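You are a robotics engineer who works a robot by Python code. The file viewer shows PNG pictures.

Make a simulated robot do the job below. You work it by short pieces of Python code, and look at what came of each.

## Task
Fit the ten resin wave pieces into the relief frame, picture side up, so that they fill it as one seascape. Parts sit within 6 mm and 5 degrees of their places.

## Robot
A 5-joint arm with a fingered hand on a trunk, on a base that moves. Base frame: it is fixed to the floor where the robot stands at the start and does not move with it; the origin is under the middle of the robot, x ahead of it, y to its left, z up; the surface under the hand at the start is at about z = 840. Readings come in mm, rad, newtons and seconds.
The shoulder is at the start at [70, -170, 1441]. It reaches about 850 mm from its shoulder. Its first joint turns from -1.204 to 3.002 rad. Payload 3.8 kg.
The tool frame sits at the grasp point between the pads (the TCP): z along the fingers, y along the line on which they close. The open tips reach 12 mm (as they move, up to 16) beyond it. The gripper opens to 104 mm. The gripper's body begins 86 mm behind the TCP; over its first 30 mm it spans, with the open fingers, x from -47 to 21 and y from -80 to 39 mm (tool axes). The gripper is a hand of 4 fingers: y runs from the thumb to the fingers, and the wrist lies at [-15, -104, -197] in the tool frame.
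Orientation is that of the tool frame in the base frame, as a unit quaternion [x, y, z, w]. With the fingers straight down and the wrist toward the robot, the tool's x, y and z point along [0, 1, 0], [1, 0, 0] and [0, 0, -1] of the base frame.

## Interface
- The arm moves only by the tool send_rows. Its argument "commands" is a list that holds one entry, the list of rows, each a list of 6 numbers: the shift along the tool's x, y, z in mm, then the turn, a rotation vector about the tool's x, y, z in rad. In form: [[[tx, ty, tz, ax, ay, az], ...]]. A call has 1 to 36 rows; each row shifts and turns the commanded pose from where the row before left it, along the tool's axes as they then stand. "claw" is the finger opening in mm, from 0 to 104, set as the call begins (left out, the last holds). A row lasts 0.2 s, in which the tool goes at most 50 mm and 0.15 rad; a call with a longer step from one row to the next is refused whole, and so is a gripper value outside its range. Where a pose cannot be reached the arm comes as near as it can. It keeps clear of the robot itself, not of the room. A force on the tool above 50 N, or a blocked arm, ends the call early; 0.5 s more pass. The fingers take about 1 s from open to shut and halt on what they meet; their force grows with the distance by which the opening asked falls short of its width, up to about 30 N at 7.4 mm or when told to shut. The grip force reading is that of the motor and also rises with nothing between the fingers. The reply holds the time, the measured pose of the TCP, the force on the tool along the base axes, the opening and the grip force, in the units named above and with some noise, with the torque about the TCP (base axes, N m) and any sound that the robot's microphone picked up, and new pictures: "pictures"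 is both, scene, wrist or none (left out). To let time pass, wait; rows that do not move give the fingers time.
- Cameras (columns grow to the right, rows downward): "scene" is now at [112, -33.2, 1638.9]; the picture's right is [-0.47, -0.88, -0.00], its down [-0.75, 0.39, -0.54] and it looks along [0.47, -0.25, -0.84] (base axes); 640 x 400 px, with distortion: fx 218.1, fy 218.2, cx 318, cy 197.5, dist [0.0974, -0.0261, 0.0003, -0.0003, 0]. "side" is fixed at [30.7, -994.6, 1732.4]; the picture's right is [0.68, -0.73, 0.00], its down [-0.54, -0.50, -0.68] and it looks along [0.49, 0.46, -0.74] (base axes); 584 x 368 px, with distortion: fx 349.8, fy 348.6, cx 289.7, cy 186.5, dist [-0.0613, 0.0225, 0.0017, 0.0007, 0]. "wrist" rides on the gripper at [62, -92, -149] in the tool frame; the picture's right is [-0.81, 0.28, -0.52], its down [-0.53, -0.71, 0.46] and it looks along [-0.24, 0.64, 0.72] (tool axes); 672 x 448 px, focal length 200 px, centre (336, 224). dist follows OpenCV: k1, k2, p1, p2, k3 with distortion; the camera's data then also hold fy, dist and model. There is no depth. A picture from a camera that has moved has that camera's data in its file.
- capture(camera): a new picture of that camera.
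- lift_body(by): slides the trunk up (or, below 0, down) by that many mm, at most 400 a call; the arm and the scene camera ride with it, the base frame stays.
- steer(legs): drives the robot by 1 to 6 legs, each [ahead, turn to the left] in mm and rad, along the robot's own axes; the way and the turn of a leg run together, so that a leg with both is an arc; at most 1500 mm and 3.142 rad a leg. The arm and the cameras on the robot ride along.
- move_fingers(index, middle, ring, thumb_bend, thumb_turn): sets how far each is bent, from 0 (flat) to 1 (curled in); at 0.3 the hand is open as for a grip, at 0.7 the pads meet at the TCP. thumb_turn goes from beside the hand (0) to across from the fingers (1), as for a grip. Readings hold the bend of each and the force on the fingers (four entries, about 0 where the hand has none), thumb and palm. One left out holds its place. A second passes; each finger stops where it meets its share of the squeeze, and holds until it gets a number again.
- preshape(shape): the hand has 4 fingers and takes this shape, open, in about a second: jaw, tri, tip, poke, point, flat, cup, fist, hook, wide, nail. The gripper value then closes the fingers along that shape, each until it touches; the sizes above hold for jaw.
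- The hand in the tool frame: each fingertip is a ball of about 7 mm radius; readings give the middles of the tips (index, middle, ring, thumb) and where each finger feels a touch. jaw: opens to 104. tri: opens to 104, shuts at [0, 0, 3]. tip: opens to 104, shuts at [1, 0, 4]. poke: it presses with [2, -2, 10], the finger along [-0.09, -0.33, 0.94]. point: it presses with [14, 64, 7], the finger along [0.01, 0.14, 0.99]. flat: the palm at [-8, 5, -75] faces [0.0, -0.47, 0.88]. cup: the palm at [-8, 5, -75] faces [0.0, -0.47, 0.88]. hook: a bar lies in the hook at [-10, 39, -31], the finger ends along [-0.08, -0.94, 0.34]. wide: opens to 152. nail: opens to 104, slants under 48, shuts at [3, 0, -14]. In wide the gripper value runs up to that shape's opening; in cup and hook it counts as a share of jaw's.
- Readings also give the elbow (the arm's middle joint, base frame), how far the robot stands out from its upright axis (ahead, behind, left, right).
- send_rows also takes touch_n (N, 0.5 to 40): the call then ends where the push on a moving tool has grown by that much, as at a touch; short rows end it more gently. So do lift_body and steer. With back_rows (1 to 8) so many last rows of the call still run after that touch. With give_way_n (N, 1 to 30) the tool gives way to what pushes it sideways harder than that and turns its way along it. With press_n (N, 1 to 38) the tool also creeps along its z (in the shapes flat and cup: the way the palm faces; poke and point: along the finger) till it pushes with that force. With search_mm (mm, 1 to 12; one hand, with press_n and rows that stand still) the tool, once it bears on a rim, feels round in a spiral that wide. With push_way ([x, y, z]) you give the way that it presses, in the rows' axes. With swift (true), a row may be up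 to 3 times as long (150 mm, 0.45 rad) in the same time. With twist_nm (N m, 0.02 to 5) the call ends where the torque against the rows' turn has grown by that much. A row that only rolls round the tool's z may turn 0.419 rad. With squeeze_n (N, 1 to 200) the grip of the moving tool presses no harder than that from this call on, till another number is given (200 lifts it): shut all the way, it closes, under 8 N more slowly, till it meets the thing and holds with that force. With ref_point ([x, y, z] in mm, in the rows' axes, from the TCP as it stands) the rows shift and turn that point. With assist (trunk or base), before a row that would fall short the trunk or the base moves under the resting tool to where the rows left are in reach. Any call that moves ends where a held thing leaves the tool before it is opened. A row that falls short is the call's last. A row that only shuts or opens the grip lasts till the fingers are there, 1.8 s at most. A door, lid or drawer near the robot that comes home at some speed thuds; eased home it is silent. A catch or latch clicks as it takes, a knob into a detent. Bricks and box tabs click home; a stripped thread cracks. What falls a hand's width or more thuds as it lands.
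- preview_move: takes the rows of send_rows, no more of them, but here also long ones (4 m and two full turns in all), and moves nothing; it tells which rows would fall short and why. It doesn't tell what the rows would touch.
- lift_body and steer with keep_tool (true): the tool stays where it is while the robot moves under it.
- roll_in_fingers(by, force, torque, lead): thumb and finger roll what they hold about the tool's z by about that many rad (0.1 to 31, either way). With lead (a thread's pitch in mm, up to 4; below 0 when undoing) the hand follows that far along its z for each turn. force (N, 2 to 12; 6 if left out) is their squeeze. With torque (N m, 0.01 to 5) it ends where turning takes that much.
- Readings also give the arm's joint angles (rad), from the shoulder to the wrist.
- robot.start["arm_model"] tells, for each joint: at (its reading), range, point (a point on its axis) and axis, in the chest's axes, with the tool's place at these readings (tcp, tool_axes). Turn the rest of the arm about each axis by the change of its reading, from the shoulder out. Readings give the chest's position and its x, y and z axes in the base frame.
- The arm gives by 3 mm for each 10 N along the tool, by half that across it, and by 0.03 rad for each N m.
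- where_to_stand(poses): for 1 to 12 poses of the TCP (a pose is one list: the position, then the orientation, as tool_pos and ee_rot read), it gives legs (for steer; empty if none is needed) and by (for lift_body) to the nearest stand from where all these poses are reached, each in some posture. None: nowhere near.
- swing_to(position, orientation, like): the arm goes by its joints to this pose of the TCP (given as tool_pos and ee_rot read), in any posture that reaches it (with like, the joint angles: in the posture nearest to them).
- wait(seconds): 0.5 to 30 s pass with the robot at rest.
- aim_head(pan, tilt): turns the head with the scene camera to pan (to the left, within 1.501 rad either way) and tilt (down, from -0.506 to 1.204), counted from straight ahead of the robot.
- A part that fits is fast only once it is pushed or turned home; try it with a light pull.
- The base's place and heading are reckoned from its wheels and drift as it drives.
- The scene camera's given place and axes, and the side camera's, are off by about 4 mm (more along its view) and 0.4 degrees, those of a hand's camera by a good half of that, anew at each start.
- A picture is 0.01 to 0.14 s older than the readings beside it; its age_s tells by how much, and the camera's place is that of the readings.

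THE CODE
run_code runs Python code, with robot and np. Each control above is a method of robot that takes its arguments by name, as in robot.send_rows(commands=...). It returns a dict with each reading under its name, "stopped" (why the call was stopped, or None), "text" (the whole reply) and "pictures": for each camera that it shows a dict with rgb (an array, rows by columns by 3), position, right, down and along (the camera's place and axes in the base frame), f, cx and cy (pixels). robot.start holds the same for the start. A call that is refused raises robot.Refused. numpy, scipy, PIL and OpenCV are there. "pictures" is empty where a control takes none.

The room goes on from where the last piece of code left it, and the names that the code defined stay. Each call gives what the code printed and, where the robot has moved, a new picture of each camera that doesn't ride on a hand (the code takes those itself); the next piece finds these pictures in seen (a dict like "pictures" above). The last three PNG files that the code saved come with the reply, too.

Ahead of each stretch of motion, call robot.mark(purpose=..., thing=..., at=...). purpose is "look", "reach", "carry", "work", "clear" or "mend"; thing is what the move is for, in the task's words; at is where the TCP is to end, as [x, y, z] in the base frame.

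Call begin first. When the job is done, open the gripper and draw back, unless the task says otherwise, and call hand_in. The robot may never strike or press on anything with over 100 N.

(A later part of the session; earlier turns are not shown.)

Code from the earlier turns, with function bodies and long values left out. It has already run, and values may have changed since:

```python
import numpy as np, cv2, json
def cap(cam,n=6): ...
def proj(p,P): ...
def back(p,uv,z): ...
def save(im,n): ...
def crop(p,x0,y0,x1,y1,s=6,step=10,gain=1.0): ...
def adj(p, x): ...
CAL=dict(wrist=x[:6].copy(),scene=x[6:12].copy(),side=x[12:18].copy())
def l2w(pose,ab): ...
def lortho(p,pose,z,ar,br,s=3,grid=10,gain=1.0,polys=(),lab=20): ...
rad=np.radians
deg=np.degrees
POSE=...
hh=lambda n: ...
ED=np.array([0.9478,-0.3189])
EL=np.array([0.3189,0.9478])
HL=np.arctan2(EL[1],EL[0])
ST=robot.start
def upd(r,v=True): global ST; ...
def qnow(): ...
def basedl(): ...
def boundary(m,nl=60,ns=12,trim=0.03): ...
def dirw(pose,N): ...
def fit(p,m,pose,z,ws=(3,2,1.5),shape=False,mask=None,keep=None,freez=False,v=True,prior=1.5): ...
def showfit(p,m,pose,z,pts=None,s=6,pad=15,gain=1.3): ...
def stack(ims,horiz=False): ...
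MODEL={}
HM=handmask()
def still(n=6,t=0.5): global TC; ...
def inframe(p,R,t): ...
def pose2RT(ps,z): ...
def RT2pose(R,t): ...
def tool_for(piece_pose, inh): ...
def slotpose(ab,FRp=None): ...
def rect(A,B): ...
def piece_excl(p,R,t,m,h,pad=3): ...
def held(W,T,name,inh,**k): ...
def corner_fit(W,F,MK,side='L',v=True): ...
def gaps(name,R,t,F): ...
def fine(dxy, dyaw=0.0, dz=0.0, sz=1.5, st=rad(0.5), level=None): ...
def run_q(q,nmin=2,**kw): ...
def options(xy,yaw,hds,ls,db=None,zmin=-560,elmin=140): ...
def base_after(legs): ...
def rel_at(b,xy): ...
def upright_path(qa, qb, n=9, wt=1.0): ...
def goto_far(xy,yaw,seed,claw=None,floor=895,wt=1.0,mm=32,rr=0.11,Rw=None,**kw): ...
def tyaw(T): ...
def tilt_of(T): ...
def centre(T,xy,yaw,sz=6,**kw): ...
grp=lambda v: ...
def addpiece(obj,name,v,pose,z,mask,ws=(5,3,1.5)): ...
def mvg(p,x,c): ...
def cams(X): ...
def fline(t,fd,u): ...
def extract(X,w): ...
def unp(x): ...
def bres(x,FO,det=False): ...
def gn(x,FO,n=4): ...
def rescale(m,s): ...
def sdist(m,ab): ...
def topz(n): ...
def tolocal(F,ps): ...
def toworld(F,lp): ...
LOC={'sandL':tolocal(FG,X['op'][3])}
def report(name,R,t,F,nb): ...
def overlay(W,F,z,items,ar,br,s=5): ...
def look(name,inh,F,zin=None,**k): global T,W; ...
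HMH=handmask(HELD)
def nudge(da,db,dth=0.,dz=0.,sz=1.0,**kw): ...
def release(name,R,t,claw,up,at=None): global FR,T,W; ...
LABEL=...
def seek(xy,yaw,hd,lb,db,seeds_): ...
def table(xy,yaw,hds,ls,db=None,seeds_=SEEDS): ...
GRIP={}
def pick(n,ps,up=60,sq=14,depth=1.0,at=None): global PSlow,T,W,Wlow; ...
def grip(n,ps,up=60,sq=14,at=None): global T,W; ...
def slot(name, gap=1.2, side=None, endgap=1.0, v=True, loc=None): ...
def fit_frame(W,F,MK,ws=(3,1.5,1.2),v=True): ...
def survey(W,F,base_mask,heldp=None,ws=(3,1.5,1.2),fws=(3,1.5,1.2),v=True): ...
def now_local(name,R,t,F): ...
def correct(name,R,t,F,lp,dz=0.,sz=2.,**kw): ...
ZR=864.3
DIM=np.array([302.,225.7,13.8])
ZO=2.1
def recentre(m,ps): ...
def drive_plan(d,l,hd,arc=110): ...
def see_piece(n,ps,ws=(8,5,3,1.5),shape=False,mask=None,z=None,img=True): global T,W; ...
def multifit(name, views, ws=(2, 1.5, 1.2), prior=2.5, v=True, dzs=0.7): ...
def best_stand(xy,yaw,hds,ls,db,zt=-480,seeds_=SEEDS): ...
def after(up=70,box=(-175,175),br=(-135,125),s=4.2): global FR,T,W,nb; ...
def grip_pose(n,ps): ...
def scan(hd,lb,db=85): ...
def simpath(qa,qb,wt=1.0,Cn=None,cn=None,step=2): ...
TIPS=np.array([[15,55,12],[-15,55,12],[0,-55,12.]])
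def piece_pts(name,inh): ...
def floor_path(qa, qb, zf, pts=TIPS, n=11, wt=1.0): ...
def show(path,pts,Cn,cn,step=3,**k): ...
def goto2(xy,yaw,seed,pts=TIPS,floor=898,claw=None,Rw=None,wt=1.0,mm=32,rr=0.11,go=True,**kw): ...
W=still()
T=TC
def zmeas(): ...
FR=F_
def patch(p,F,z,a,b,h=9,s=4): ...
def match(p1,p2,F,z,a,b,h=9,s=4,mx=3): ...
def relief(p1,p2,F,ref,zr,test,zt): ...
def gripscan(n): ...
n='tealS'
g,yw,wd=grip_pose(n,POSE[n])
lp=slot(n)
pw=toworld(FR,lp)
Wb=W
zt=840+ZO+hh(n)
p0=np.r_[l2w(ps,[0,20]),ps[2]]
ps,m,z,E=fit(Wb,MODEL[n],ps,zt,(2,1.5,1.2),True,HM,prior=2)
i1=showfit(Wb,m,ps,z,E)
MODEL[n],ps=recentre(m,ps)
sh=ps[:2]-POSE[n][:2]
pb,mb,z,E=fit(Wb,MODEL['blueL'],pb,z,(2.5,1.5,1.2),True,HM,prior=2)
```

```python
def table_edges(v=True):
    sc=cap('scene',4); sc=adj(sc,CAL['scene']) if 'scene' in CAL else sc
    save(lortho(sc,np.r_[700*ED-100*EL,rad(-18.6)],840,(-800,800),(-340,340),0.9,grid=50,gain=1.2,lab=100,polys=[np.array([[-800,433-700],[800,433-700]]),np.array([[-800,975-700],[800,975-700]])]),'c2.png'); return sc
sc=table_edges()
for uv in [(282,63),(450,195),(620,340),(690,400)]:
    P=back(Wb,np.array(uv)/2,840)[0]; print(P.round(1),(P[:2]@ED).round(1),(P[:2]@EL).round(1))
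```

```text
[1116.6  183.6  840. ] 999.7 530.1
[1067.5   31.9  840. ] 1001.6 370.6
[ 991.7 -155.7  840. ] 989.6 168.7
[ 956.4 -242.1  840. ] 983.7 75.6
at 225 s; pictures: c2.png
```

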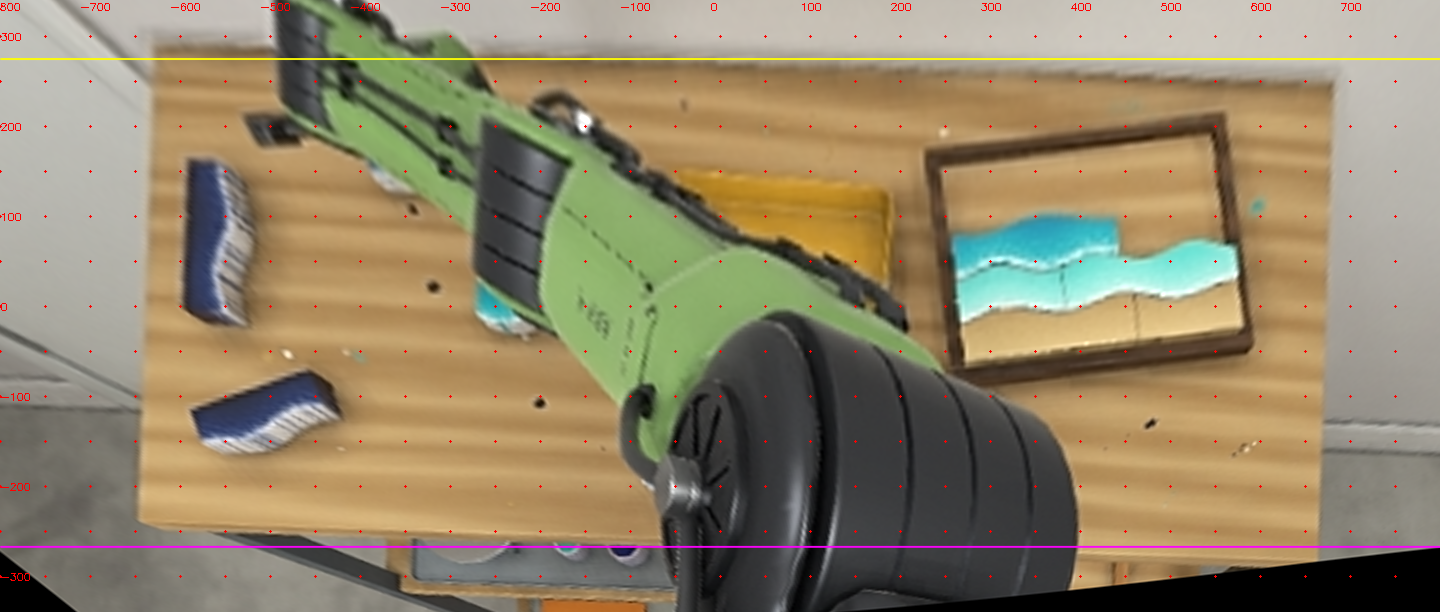

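```python
def set_table(th,pt):
    global ED,EL,HL,FE
    ED=np.array([np.cos(th),np.sin(th)]); EL=np.array([-np.sin(th),np.cos(th)]); HL=th+np.pi/2; FE=float(pt@ED); print('FE',round(FE,1),'base',basedl())
set_table(rad(-20.5),440.5*ED-100*EL)
def coarse(p,P,N,pose,z,mask,R=30,st=2,ths=(-4,-2,0,2,4)):
    s=1.0; ext=np.abs(P).max()+R+15; A,B=np.meshgrid(np.arange(-ext,ext,1/s),np.arange(-ext,ext,1/s)); xy=l2w(pose,np.stack([A,B],-1)); uv=proj(p,np.dstack([xy,np.full_like(A,z)])).astype(np.float32)
    im=cv2.GaussianBlur(cv2.remap(p['rgb'].astype(np.float32),uv[...,0],uv[...,1],cv2.INTER_LINEAR),(0,0),1.2)
    bad=cv2.dilate(cv2.remap(mask,uv[...,0],uv[...,1],cv2.INTER_NEAREST,borderValue=1),np.ones((7,7),np.uint8))>0
    gx=np.gradient(im,axis=1); gy=np.gradient(im,axis=0); gx[bad]=0; gy[bad]=0; best=None; D=np.stack(np.meshgrid(np.arange(-R,R+1,st),np.arange(-R,R+1,st)),-1).reshape(-1,2)
    for t in ths:
        c,s_=np.cos(rad(t)),np.sin(rad(t)); M=np.array([[c,s_],[-s_,c]]); Q=np.round(P@M+D[:,None]+ext).astype(int); Nn=N@M
        g=np.linalg.norm(gx[Q[...,1],Q[...,0]]*Nn[:,:1]+gy[Q[...,1],Q[...,0]]*Nn[:,1:],axis=-1); sc_=np.minimum(g,15).mean(1); i=sc_.argmax()
        if best is None or sc_[i]>best[0]: best=(sc_[i],D[i],t)
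    print('coarse',round(float(best[0]),1),best[1],best[2]); return np.r_[l2w(pose,best[1].astype(float)),pose[2]+rad(best[2])]
print(coarse(Wb,*boundary(MODEL[n]),POSE[n],zt,HM),ps)
MODEL['blueL_v1']=mb; POSE['blueL']=pb; PB_b=pb.copy()
GRIP[n]=(0,8); g,yw,wd=grip_pose(n,ps)
goto2(g,yw,qnow(),TIPS,floor=895)
if ST['tool_pos'][2]>910: upd(robot.lift_body(by=float(893-ST['tool_pos'][2])))
ps,m=see_piece(n,ps,(4,2,1.5),shape=False)
```

```text
FE 443.6 base [  95.12 -394.9    72.48]
coarse 15.0 [12 18] -2
[ 690.654 -132.681   -0.384] [ 691.268 -132.188   -0.393]
[ 0.49  0.7   0.8  -1.16  1.23] {'z': -475, 'sv': np.float64(0.157), 'mg': np.float64(0.76), 'el': 260} rows 4 lowest 938 max tilt 0.2 end z 950
t 225.8 stop None tcp [698.4, -133.9, 948.4] yaw/tilt [-14.13, 0.18, 0.14] F [0.1, 1.0, -0.1] w 68.1 0.0 base [-49.2, -403.2, 1.265] chestz 1424.2
t 227.0 stop None tcp [698.5, -132.3, 893.9] yaw/tilt [-14.13, 0.09, 0.07] F [0.1, -0.5, 0.2] w 68.1 0.0 base [-49.2, -403.2, 1.265] chestz 1370.9
fit [ 692.5 -133.1] -22.23 z 866.1 n 82 med|r| 0.15 L [123.9]
  to go [-1.4 -0.2] 0.1 width 46.5 z 893.1
at 228 s; pictures: scene, side, c1.png
```

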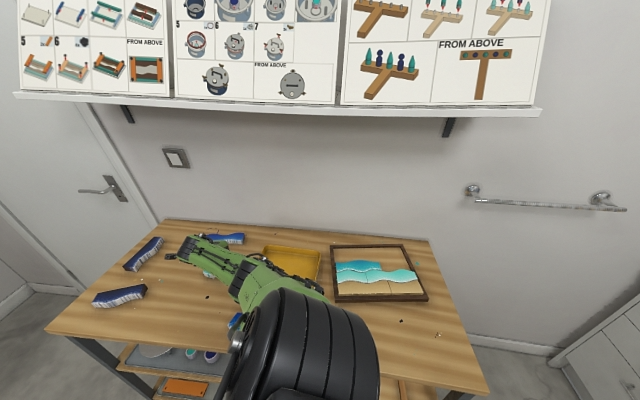

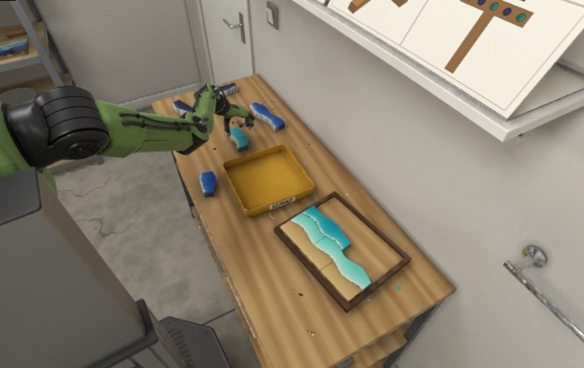

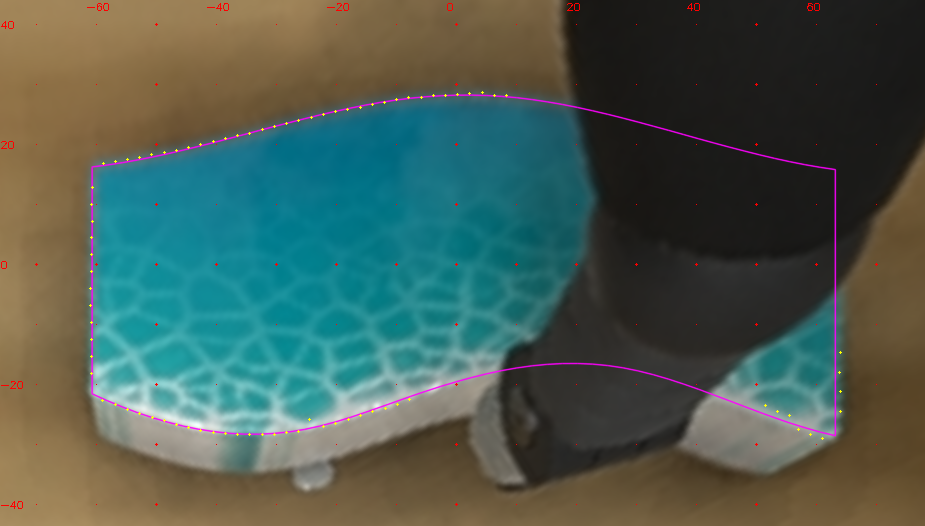

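```python
INH=pick(n,ps,up=75,depth=0.5)
def frame_from_scene(F):
    sc=cap('scene',4); sc=adj(sc,CAL['scene']) if 'scene' in CAL else sc
    hw,hb=DIM[0]/2+DIM[2],DIM[1]/2+DIM[2]; u=np.linspace(-.95,.95,20); o=np.ones(20)
    P=np.vstack([np.c_[u*hw,hb*o],np.c_[hw*o,u*hb],np.c_[u*hw,(hb-DIM[2])*o],np.c_[-(hw-DIM[2])*o,(0.55+0.4*u)*hb]]); N=np.vstack([np.c_[0*o,o],np.c_[o,0*o],np.c_[0*o,o],np.c_[o,0*o]])
    F2=coarse(sc,P,N,F,ZR,np.zeros(sc['rgb'].shape[:2],np.uint8),R=40,st=1,ths=(-3,-2,-1,0,1,2,3))
    save(lortho(sc,F2,ZR,(-200,200),(-160,160),2.5,gain=1.2,polys=[rect(hw,hb)]),'c2.png'); return F2
FS=frame_from_scene(FR); print(FS,FR,'CAL',list(CAL))
```

```text
t 228.6 stop None tcp [698.1, -133.4, 864.7] yaw/tilt [-14.13, 0.16, -0.02] F [0.1, -0.3, -0.6] w 68.1 0.1 base [-49.2, -403.2, 1.265] chestz 1341.4
fit [ 691.8 -131.6] -22.47 z 866.1 n 69 med|r| 0.18 L [123.9]
  to go [-1.5 -0.3] -0.2 width 46.5 z 863.9
t 231.0 stop None tcp [699.5, -133.3, 863.3] yaw/tilt [-14.22, 0.07, -0.09] F [0.3, 0.3, 0.7] w 41.0 13.7 base [-49.2, -403.2, 1.265] chestz 1341.3
tips [[8.1, 26.9, 4.3], [-9.2, 25.8, 3.6], [-25.1, -7.9, -61.4], [0.6, -29.6, 3.1]] bend [0.55, 0.56, 0.99, 0.55, 1.0] ff [7.4, 5.7, 0.0, 0.0, 13.1, 0.0]
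fit [ 691.7 -131.2] -22.34 z 866.9 n 70 med|r| 0.11 L [123.9]
  inh [-0.5 -6.2 -3.2]
t 232.9 stop None tcp [698.9, -131.7, 937.5] yaw/tilt [-14.38, -0.11, -0.23] F [-0.7, 0.1, -1.9] w 40.5 13.9 base [-49.2, -403.2, 1.265] chestz 1414.2
fit6 [ 694.1 -132.2  939.1] th -25.01 tilt a,b [ 1.41 -2.3 ] n 73 med 0.08
  inh [-0.5 -5.  -1.2] F [0.8, 0.4, -0.8]
tips [[8.1, 26.9, 4.3], [-8.6, 26.0, 4.0], [-25.1, -5.2, -64.3], [0.8, -30.9, 3.4]] bend [0.55, 0.56, 1.0, 0.55, 1.0] ff [6.8, 6.1, 0.0, 0.0, 13.0, 0.1]
coarse 9.7 [ -7 -16] -1
[ 541.398 -715.418   -0.212] [ 555.746 -725.375   -0.194] CAL ['wrist', 'scene', 'side']
at 233 s; pictures: scene, side, c1.png, c2.png
```

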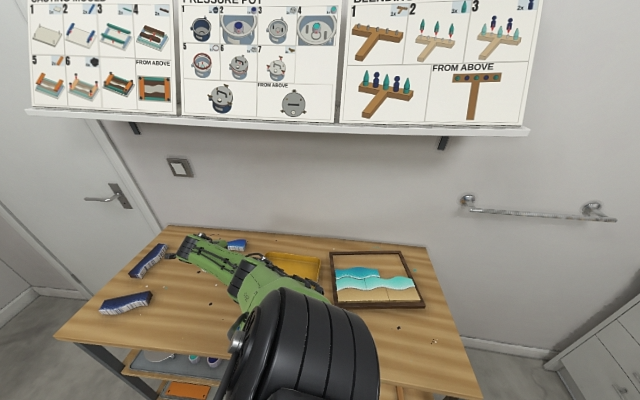

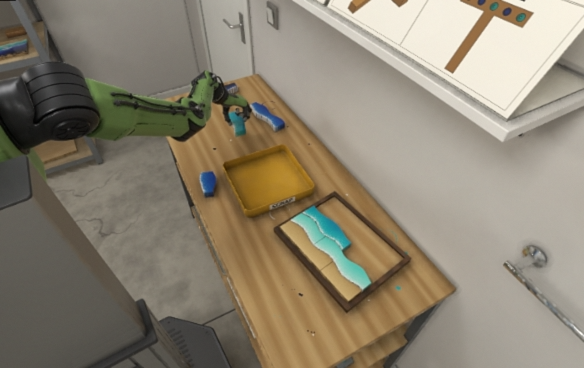

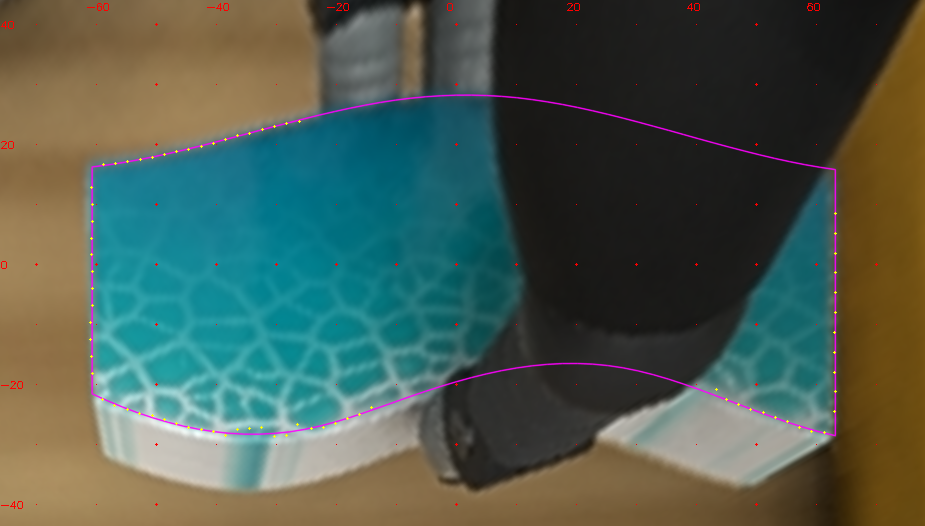

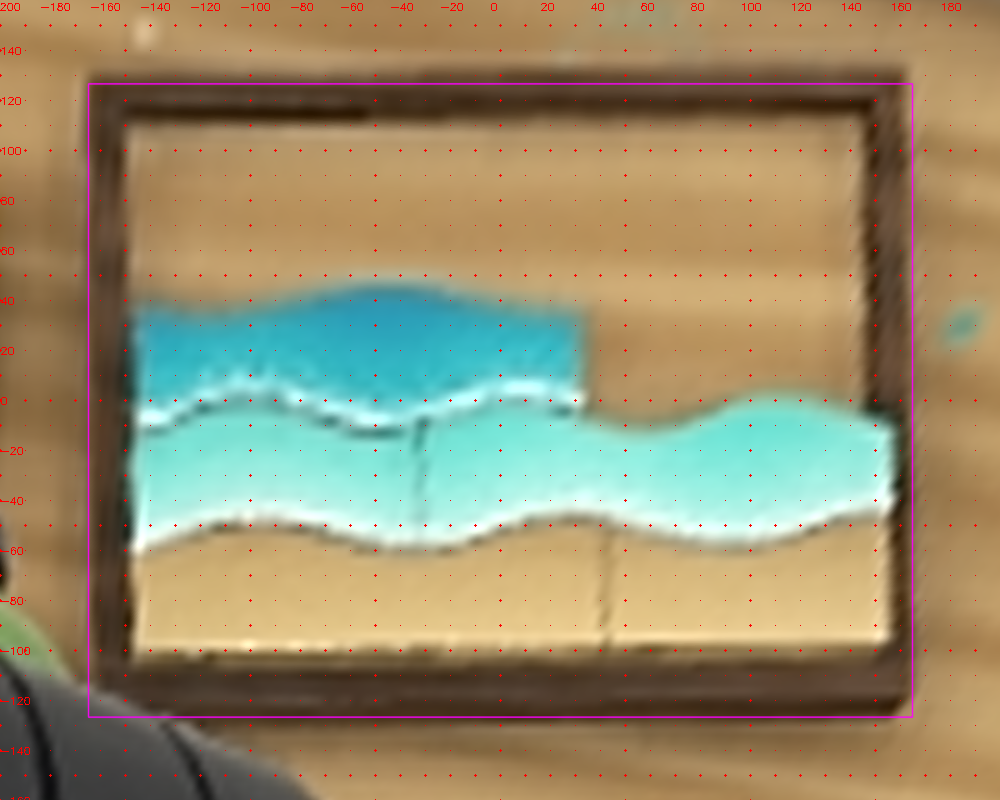

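```python
FR=FS; lp=slot(n,gap=1.3); xy,Rw=tool_for(toworld(FR,lp),INH); ty=np.arctan2(Rw[1,1],Rw[0,1]); print(xy,deg(ty),xy@ED,xy@EL,qnow().round(2))
table(xy,ty,[54,58,62,66,70],range(-1120,-930,15),FE-346)
```

```text
slot [87.6  1.8] 0.15 front [2.7 2.2 1.7 1.5 1.2 1.6 2.2 2.1] wall [0.2 0.3] mate [0.2 0.5] back 82.8
[ 529.792 -800.996] -1.3630162548521003 776.7558498740219 -564.733664810104 [ 0.49  0.7   0.79 -1.15  1.22]
54 -1030:-367/0.08/r0.7 -1015:-423/0.10/r0.7 -1000:-461/0.10/r0.7 -985:-492/0.09/r0.7 -970:-518/0.08/r0.7
58 -1045:-413/0.10/r0.7 -1030:-452/0.10/r0.7 -1015:-483/0.09/r0.7 -1000:-508/0.09/r0.8
62 -1075:-392/0.10/r0.7 -1060:-435/0.11/r0.7 -1045:-466/0.10/r0.7 -1030:-491/0.09/r0.8 -1015:-511/0.08/r0.8
66 -1105:-351/0.10/r0.7 -1090:-404/0.12/r0.7 -1075:-439/0.12/r0.7 -1060:-465/0.11/r0.7 -1045:-485/0.10/r0.7
70 -1120:-354/0.12/r0.7 -1105:-398/0.14/r0.7 -1090:-428/0.13/r0.7
at 233 s; pictures: none, as the robot has not moved
```

```python
robot.mark(purpose='carry',thing=LABEL[n],at=[float(xy[0]),float(xy[1]),890.])
upd(robot.steer(legs=drive_plan(FE-346,-1062,65))); print(basedl())
def refind(name,inh,F,ref):
    global W,T
    W=still(); T=TC; inh,R,t,E=held(W,T,name,inh,tilt=0.03); MK=np.maximum(HMH,piece_excl(W,R,t,MODEL[name],hh(name)-1,2))
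    Ps=[];Ns=[]
    for k in ref:
        P,N=boundary(MODEL[k],40,8); o=np.r_[LOC[k][:2],np.pi/2+LOC[k][2]]; Ps.append(l2w(o,P)); Ns.append(dirw(o,N))
    F=coarse(W,np.vstack(Ps),np.vstack(Ns),F,topz(ref[0]),MK,R=30,st=2,ths=(-3,-2,-1,0,1,2,3))
    F,nb=survey(W,F,HMH,(name,R,t),fws=(4,2,1.5)); return inh,R,t,F,nb
INH,R_,t_,FR,nb=refind(n,INH,FR,['mintL','mintS'])
save(overlay(W,FR,topz('tealL'),[('tealL',nb['tealL'])],(-175,175),(-135,125),4),'c1.png')
```

```text
legs [[-110.0, -0.05], [-447.284, 0.0], [-110.0, -0.085]] max d 102
t 238.4 stop None tcp [493.8, -866.4, 937.0] yaw/tilt [-22.68, -0.03, -0.16] F [0.1, -0.4, -1.9] w 40.6 13.8 base [-283.1, -1025.5, 1.128] chestz 1416.0
[   93.97 -1059.7     64.63]
fit6 [ 488.6 -864.7  938.6] th -32.33 tilt a,b [ 2.41 -1.4 ] n 74 med 0.17
coarse 8.2 [12 12] 0
frame [ 549.8 -729.2] -11.58 {'Lo': (10, -0.7), 'Ro': (24, -0.03), 'Fo': (38, -0.13), 'Bo': (70, -0.82)}
   sandL [-55.9 -87.8] -0.42 ends [-149.1   37.8] n 58 moved [1.6 1.2] -0.39
   sandS [ 94.1 -86.3] -0.21 ends [ 38.2 149.9] n 144 moved [0.7 0. ] 0.58
   mintL [ 57.4 -44.7] 0.76 ends [-36.  150.3] n 104 moved [0.9 0.1] 0.07
   mintS [-92.7 -41.9] -1.21 ends [-148.8  -35.9] n 45 moved [1.3 2.3] -1.04
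   tealL [-59.5   0.1] -0.49 ends [-147.3   27.9] n 99 moved [ 1.3 -0.7] 0.08
at 239 s; pictures: scene, side, c1.png
```

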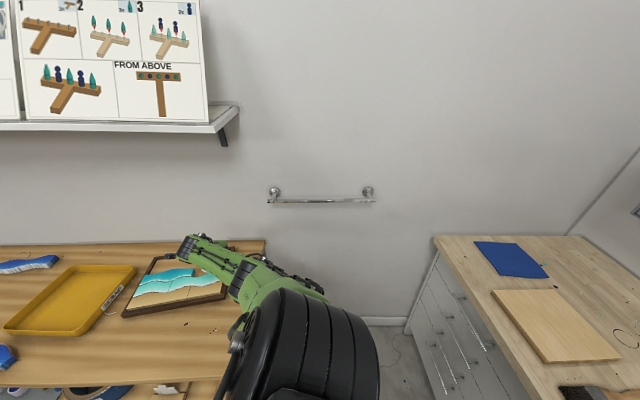

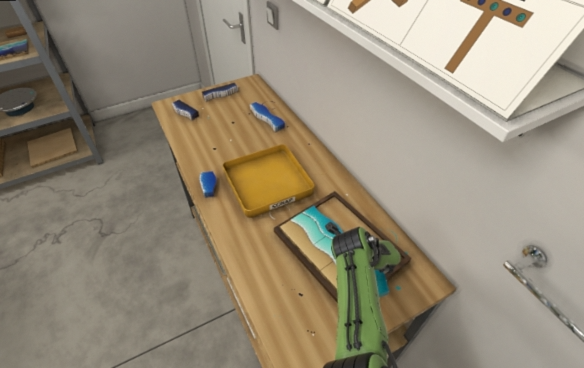

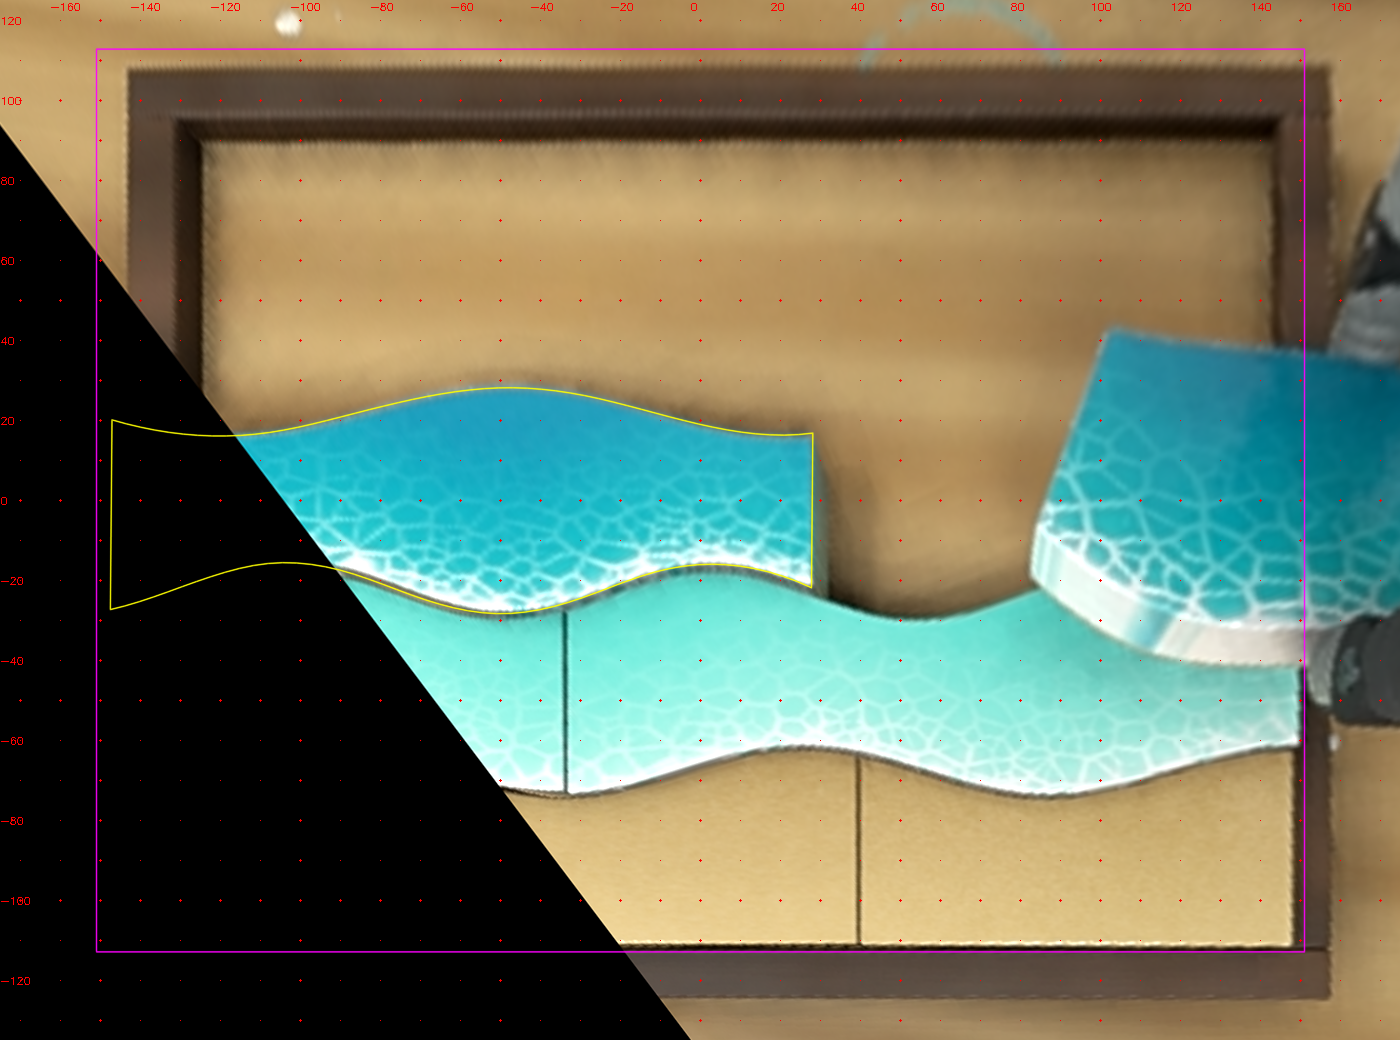

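```python
LOC['tealL']=tolocal(FR,nb['tealL']); LOC['mintL']=tolocal(FR,nb['mintL'])
lp=np.r_[90.0,2.6,rad(0.2)]; xy,Rw=tool_for(toworld(FR,lp),INH)
goto2(xy,0,[0.9,0.7,0.4,-0.8,0.7],piece_pts(n,INH),floor=898,Rw=Rw,rr=0.09)
INH,R_,t_,FR,nb,E=look(n,INH,FR,None,fws=(4,2,1.5)); print(now_local(n,R_,t_,FR),lp)
```

```text
[ 0.93  0.68  0.16 -0.68  0.68] {'z': -450, 'sv': np.float64(0.111), 'mg': np.float64(0.13), 'el': 316} rows 7 lowest 912 max tilt 0.1 end z 963
t 240.7 stop None tcp [540.0, -821.3, 963.0] yaw/tilt [-1.62, 0.08, -0.08] F [-0.2, 0.6, -1.6] w 40.6 13.6 base [-283.1, -1025.5, 1.128] chestz 1413.8
fit6 [ 535.2 -822.7  963.5] th -11.2 tilt a,b [ 2.32 -0.93] n 71 med 0.21
  inh [-0.1 -4.7 -1.2] tcp [ 539.9 -822.8  962.2] F [0.2, -0.9, -1.0]
frame [ 550.5 -731.5] -11.73 {'Lo': (3, -1.78), 'Ro': (33, 0.02), 'Fo': (35, -0.05), 'Bo': (50, -0.18)}
   sandL [-56.1 -88.5] -0.24 ends [-149.4   37.5] n 108 moved [1.3 0.5] -0.22
   sandS [ 94.8 -86.5] 0.12 ends [ 38.9 150.7] n 136 moved [ 1.5 -0.1] 0.91
   mintL [ 57.9 -44.8] 0.63 ends [-35.5 150.9] n 127 moved [ 0.5 -0.2] -0.13
   mintS [-92.2 -42.9] -1.59 ends [-148.4  -35.4] n 120 moved [1.8 1.3] -1.41
   tealL [-58.6   0.5] -0.78 ends [-146.5   28.8] n 133 moved [0.8 0.4] -0.29
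   top  front [5.5 4.1 2.1 2.2 4.3 5.6 6.3] right [-4.8 -4.4] left [3.6 3.4] z [961.3 966.5]
   bot  front [5.4 3.8 1.5 1.6 4.1 5.6 6.9] right [-5.6 -5.3] left [4.1 4.3] z [939.4 944.5]
[92.915  3.446  0.009] [90.     2.6    0.003]
at 241 s; pictures: scene, side
```

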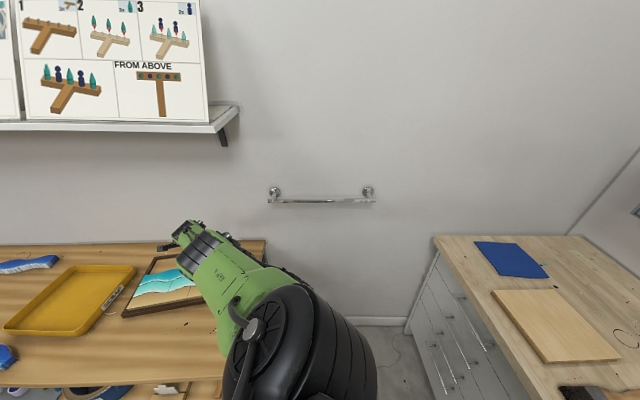

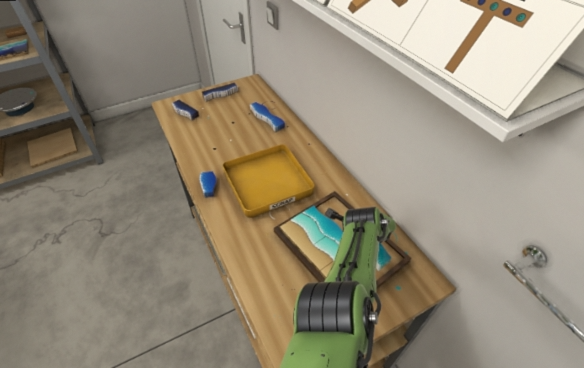

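```python
upd(robot.lift_body(by=float(902-zmeas())))
INH,R_,t_,FR,nb,E=look(n,INH,FR,None,fws=(3,1.5,1.2)); print(now_local(n,R_,t_,FR),lp)
def wv(W,name='c1.png',box=(100,100,560,420),s=3,g=1.3): save(cv2.resize(np.clip(W['rgb'][box[1]:box[3],box[0]:box[2]]*g,0,255).astype(np.uint8),None,fx=s,fy=s,interpolation=cv2.INTER_CUBIC),name)
wv(W)
```

```text
t 242.5 stop None tcp [539.4, -821.9, 902.0] yaw/tilt [-1.78, 0.08, -0.08] F [-0.1, -0.4, -1.0] w 40.6 13.8 base [-283.1, -1025.5, 1.128] chestz 1354.4
fit6 [ 533.9 -823.3  903.7] th -11.14 tilt a,b [ 1.17 -3.38] n 73 med 0.15
  inh [-0.2 -5.6 -2.1] tcp [ 539.6 -823.3  901.6] F [0.2, -0.7, -2.8]
frame [ 550.6 -732.1] -11.97 {'Lo': (19, -1.13), 'Ro': (19, -0.16), 'Fo': (18, -0.04), 'Bo': (48, -0.3)}
   sandL [-56.  -88.7] -0.04 ends [-149.3   37.6] n 84 moved [1.4 0.3] -0.01
   sandS [ 94.1 -86.2] 0.17 ends [ 38.2 150. ] n 112 moved [0.8 0.1] 0.96
   mintL [ 57.8 -44.8] 1.03 ends [-35.6 150.8] n 106 moved [ 0.4 -0.1] 0.26
   mintS [-93.2 -43. ] -1.21 ends [-149.4  -36.5] n 103 moved [0.8 1.2] -1.04
   tealL [-58.4  -0.1] -0.63 ends [-146.2   29. ] n 131 moved [ 1.1 -0.3] -0.14
   top  front [4.5 3.  0.7 0.8 3.1 4.5 6.2] right [-5.2 -4.6] left [3.  3.5] z [903.7 906.7]
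   bot  front [ 3.5  1.7 -0.7 -0.6  1.9  3.5  6.3] right [-5.7 -5.1] left [3.1 4. ] z [881.8 884.7]
[92.966  1.886  0.014] [90.     2.6    0.003]
at 243 s; pictures: scene, side, c1.png
```

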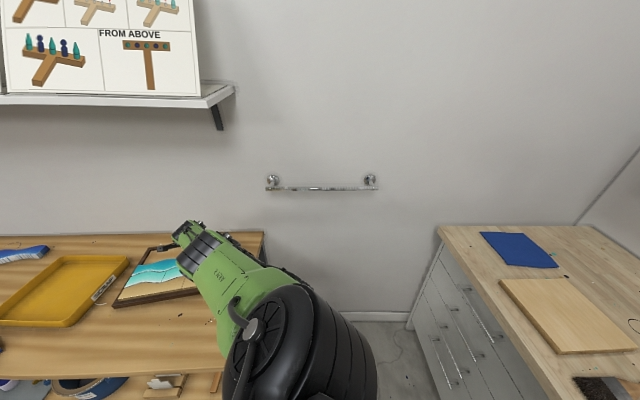

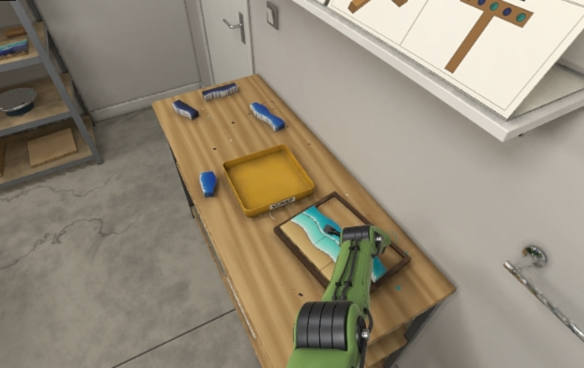

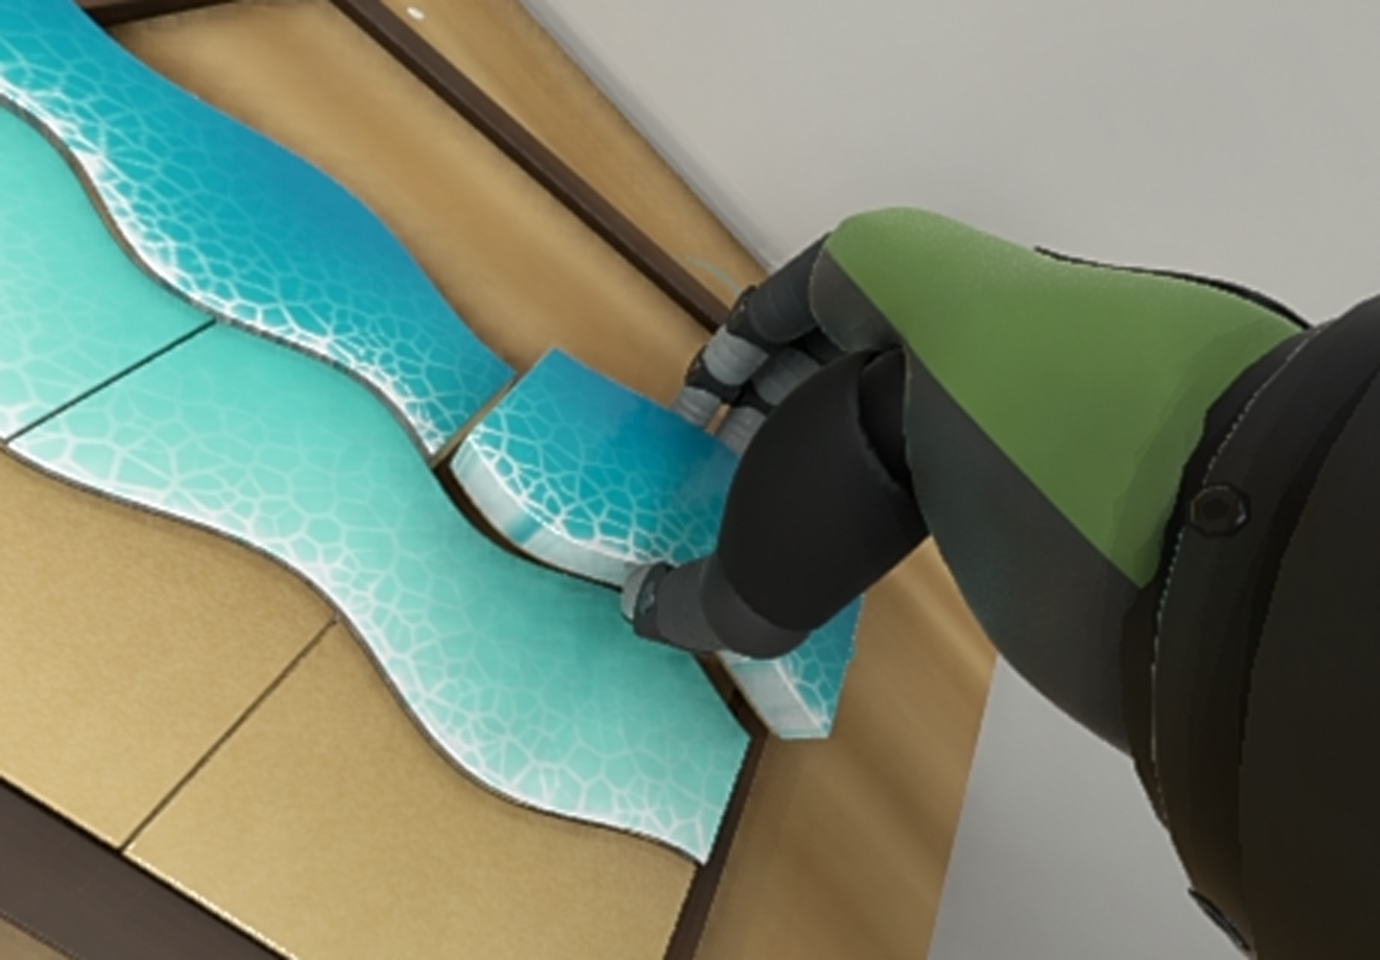

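```python
nudge(-1.7,0.5,-0.4,0,sz=3)
upd(robot.lift_body(by=float(890.4-ST['tool_pos'][2]),touch_n=3))
INH,R_,t_,F_,nb,E=look(n,INH,FR,None,fws=(2,1.5,1.2)); print(now_local(n,R_,t_,F_)); wv(W)
```

```text
fine dz 1.6 tilt [-0.17 -0.21] xy err [-0.  0.]
t 243.8 stop None tcp [540.5, -820.2, 903.7] yaw/tilt [-2.27, -0.24, 0.25] F [0.4, 0.2, -2.3] w 40.6 14.2 base [-283.1, -1025.5, 1.128] chestz 1351.8
t 245.1 stop None tcp [540.2, -820.7, 889.2] yaw/tilt [-2.11, 0.0, 0.16] F [0.0, 0.5, -1.5] w 40.6 14.2 base [-283.1, -1025.5, 1.128] chestz 1341.0
fit6 [ 533.1 -818.6  893. ] th -11.21 tilt a,b [ 0.04 -0.99] n 75 med 0.09
  inh [ 0.1 -7.3 -3.4] tcp [ 540.4 -819.   889.6] F [-0.2, -0.2, -1.4]
frame [ 549.8 -730.6] -11.79 {'Lo': (25, 0.04), 'Fo': (12, -0.01), 'Bo': (48, 0.01)}
   sandL [-57.7 -88.4] -0.22 ends [-151.    35.9] n 78 moved [-0.3  0.6] -0.2
   sandS [ 93.3 -86.3] 0.14 ends [ 37.4 149.1] n 102 moved [-0.1 -0. ] 0.93
   mintL [ 56.3 -44.9] 0.83 ends [-37.1 149.2] n 102 moved [-1.1 -0.2] 0.07
   mintS [-94.1 -42.5] -2.28 ends [-150.3  -37.3] n 92 moved [-0.1  1.6] -2.1
   tealL [-59.9   0.3] -0.83 ends [-147.8   27.5] n 129 moved [-0.5  0.1] -0.34
   top  front [3.2 2.  0.5 0.4 2.  3.1 4.3] right [-2.  -1.5] left [1.2 1.9] z [893.3 893.5]
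   bot  front [2.9 1.7 0.1 0.2 1.6 2.8 4.2] right [-2.  -1.5] left [1.  1.9] z [871.3 871.5]
[89.565  1.334  0.01 ]
at 246 s; pictures: scene, side, c1.png
```

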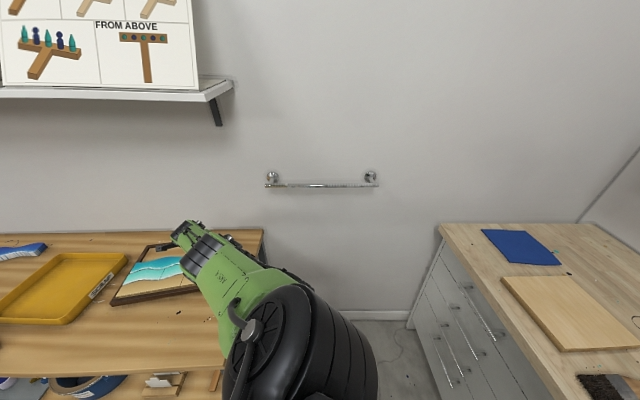

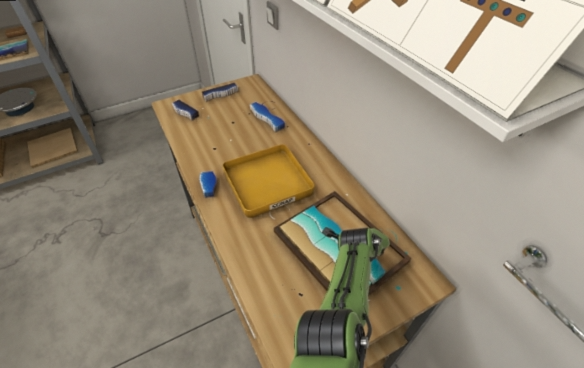

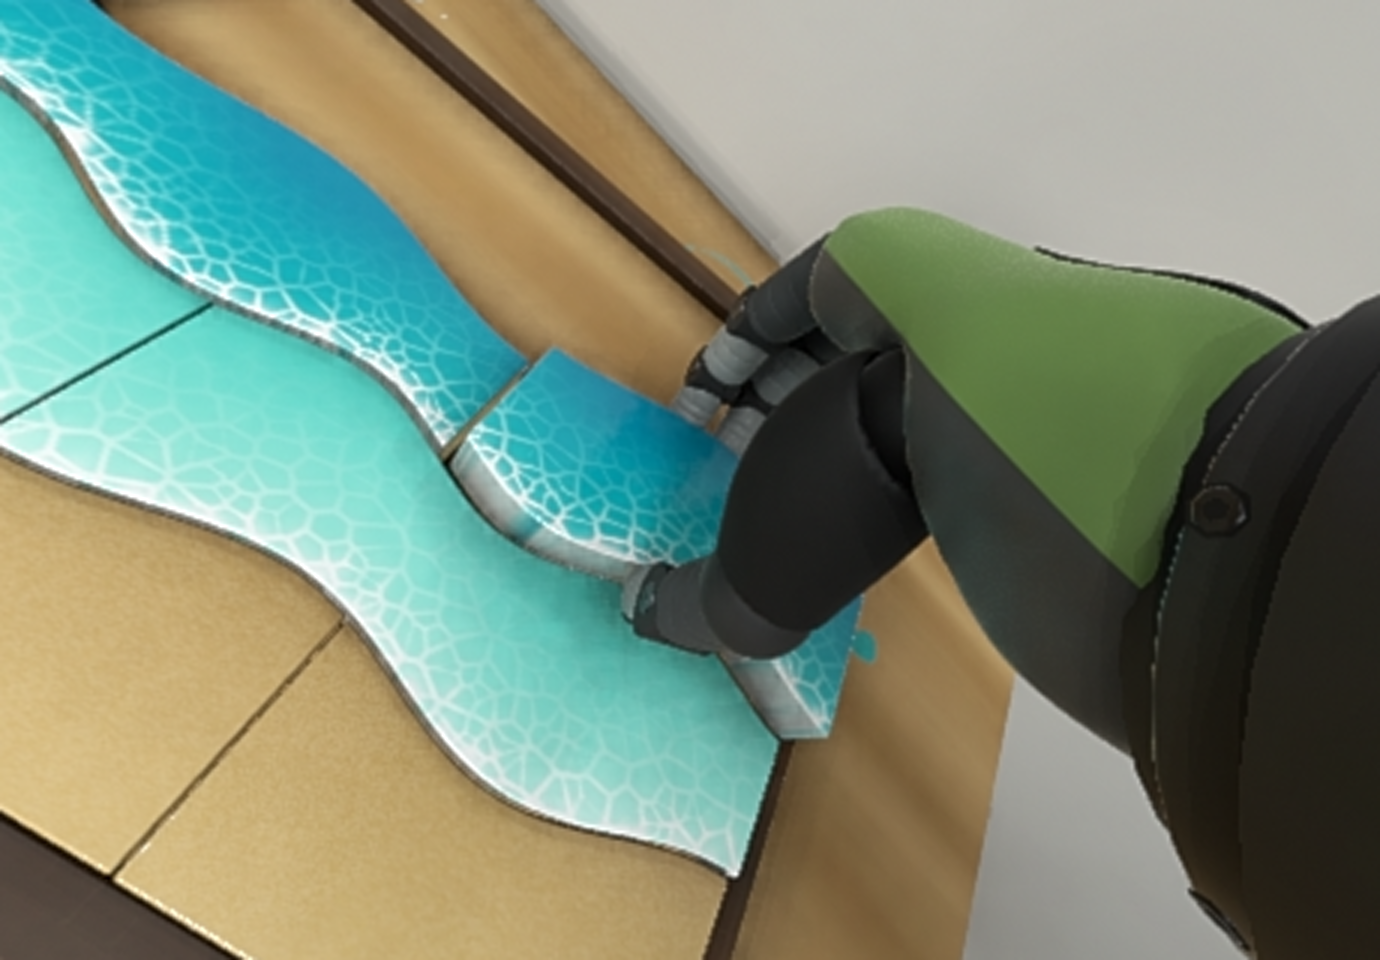

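```python
FR=F_
nudge(-3.4,-1.0,-0.45,0,sz=0.2,touch_n=5)
INH,R_,t_,F_,nb,E=look(n,INH,FR,None,fws=(2,1.5,1.2),ws=(4,2,1.2)); print(now_local(n,R_,t_,F_)); wv(W)
save(crop(W,325,300,400,400,10,0,1.3),'c2.png')
```

```text
fine dz 0.0 tilt [-0.16 -0.61] xy err [-0.  0.]
t 246.3 stop None tcp [539.3, -817.4, 890.2] yaw/tilt [-1.95, 0.57, 0.4] F [0.1, -0.1, -1.4] w 40.6 14.3 base [-283.1, -1025.5, 1.128] chestz 1341.2
fit6 [ 533.2 -817.2  893.6] th -11.27 tilt a,b [-0.43 -1.38] n 75 med 0.08
  inh [ 0.2 -7.5 -3.6] tcp [ 540.8 -817.7  890. ] F [0.8, -0.6, -2.0]
frame [ 550.5 -731. ] -12.1 {'Lo': (24, -0.76), 'Ro': (17, -0.17), 'Fo': (13, -0.03), 'Bo': (47, -0.25)}
   sandL [-56.2 -88.6] 0.02 ends [-149.5   37.4] n 82 moved [1.2 0.4] 0.05
   sandS [ 94.8 -85.9] 0.42 ends [ 38.9 150.7] n 101 moved [1.5 0.5] 1.21
   mintL [ 57.6 -44.6] 1.05 ends [-35.8 150.5] n 100 moved [0.2 0.1] 0.29
   mintS [-92.9 -42.9] -2.04 ends [-149.   -36.1] n 95 moved [1.1 1.3] -1.87
   tealL [-58.9   0.1] -0.54 ends [-146.8   28.4] n 127 moved [ 0.5 -0.1] -0.05
   top  front [1.5 1.  0.6 0.5 0.9 1.5 1.4] right [-0.4  0.2] left [ 0.1 -0.4] z [894.5 893.8]
   bot  front [1.  0.5 0.2 0.1 0.4 0.9 1.1] right [-0.3  0.4] left [-0.4  0.3] z [872.5 871.8]
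[87.803  0.932  0.015]
at 247 s; pictures: scene, side, c1.png, c2.png
```

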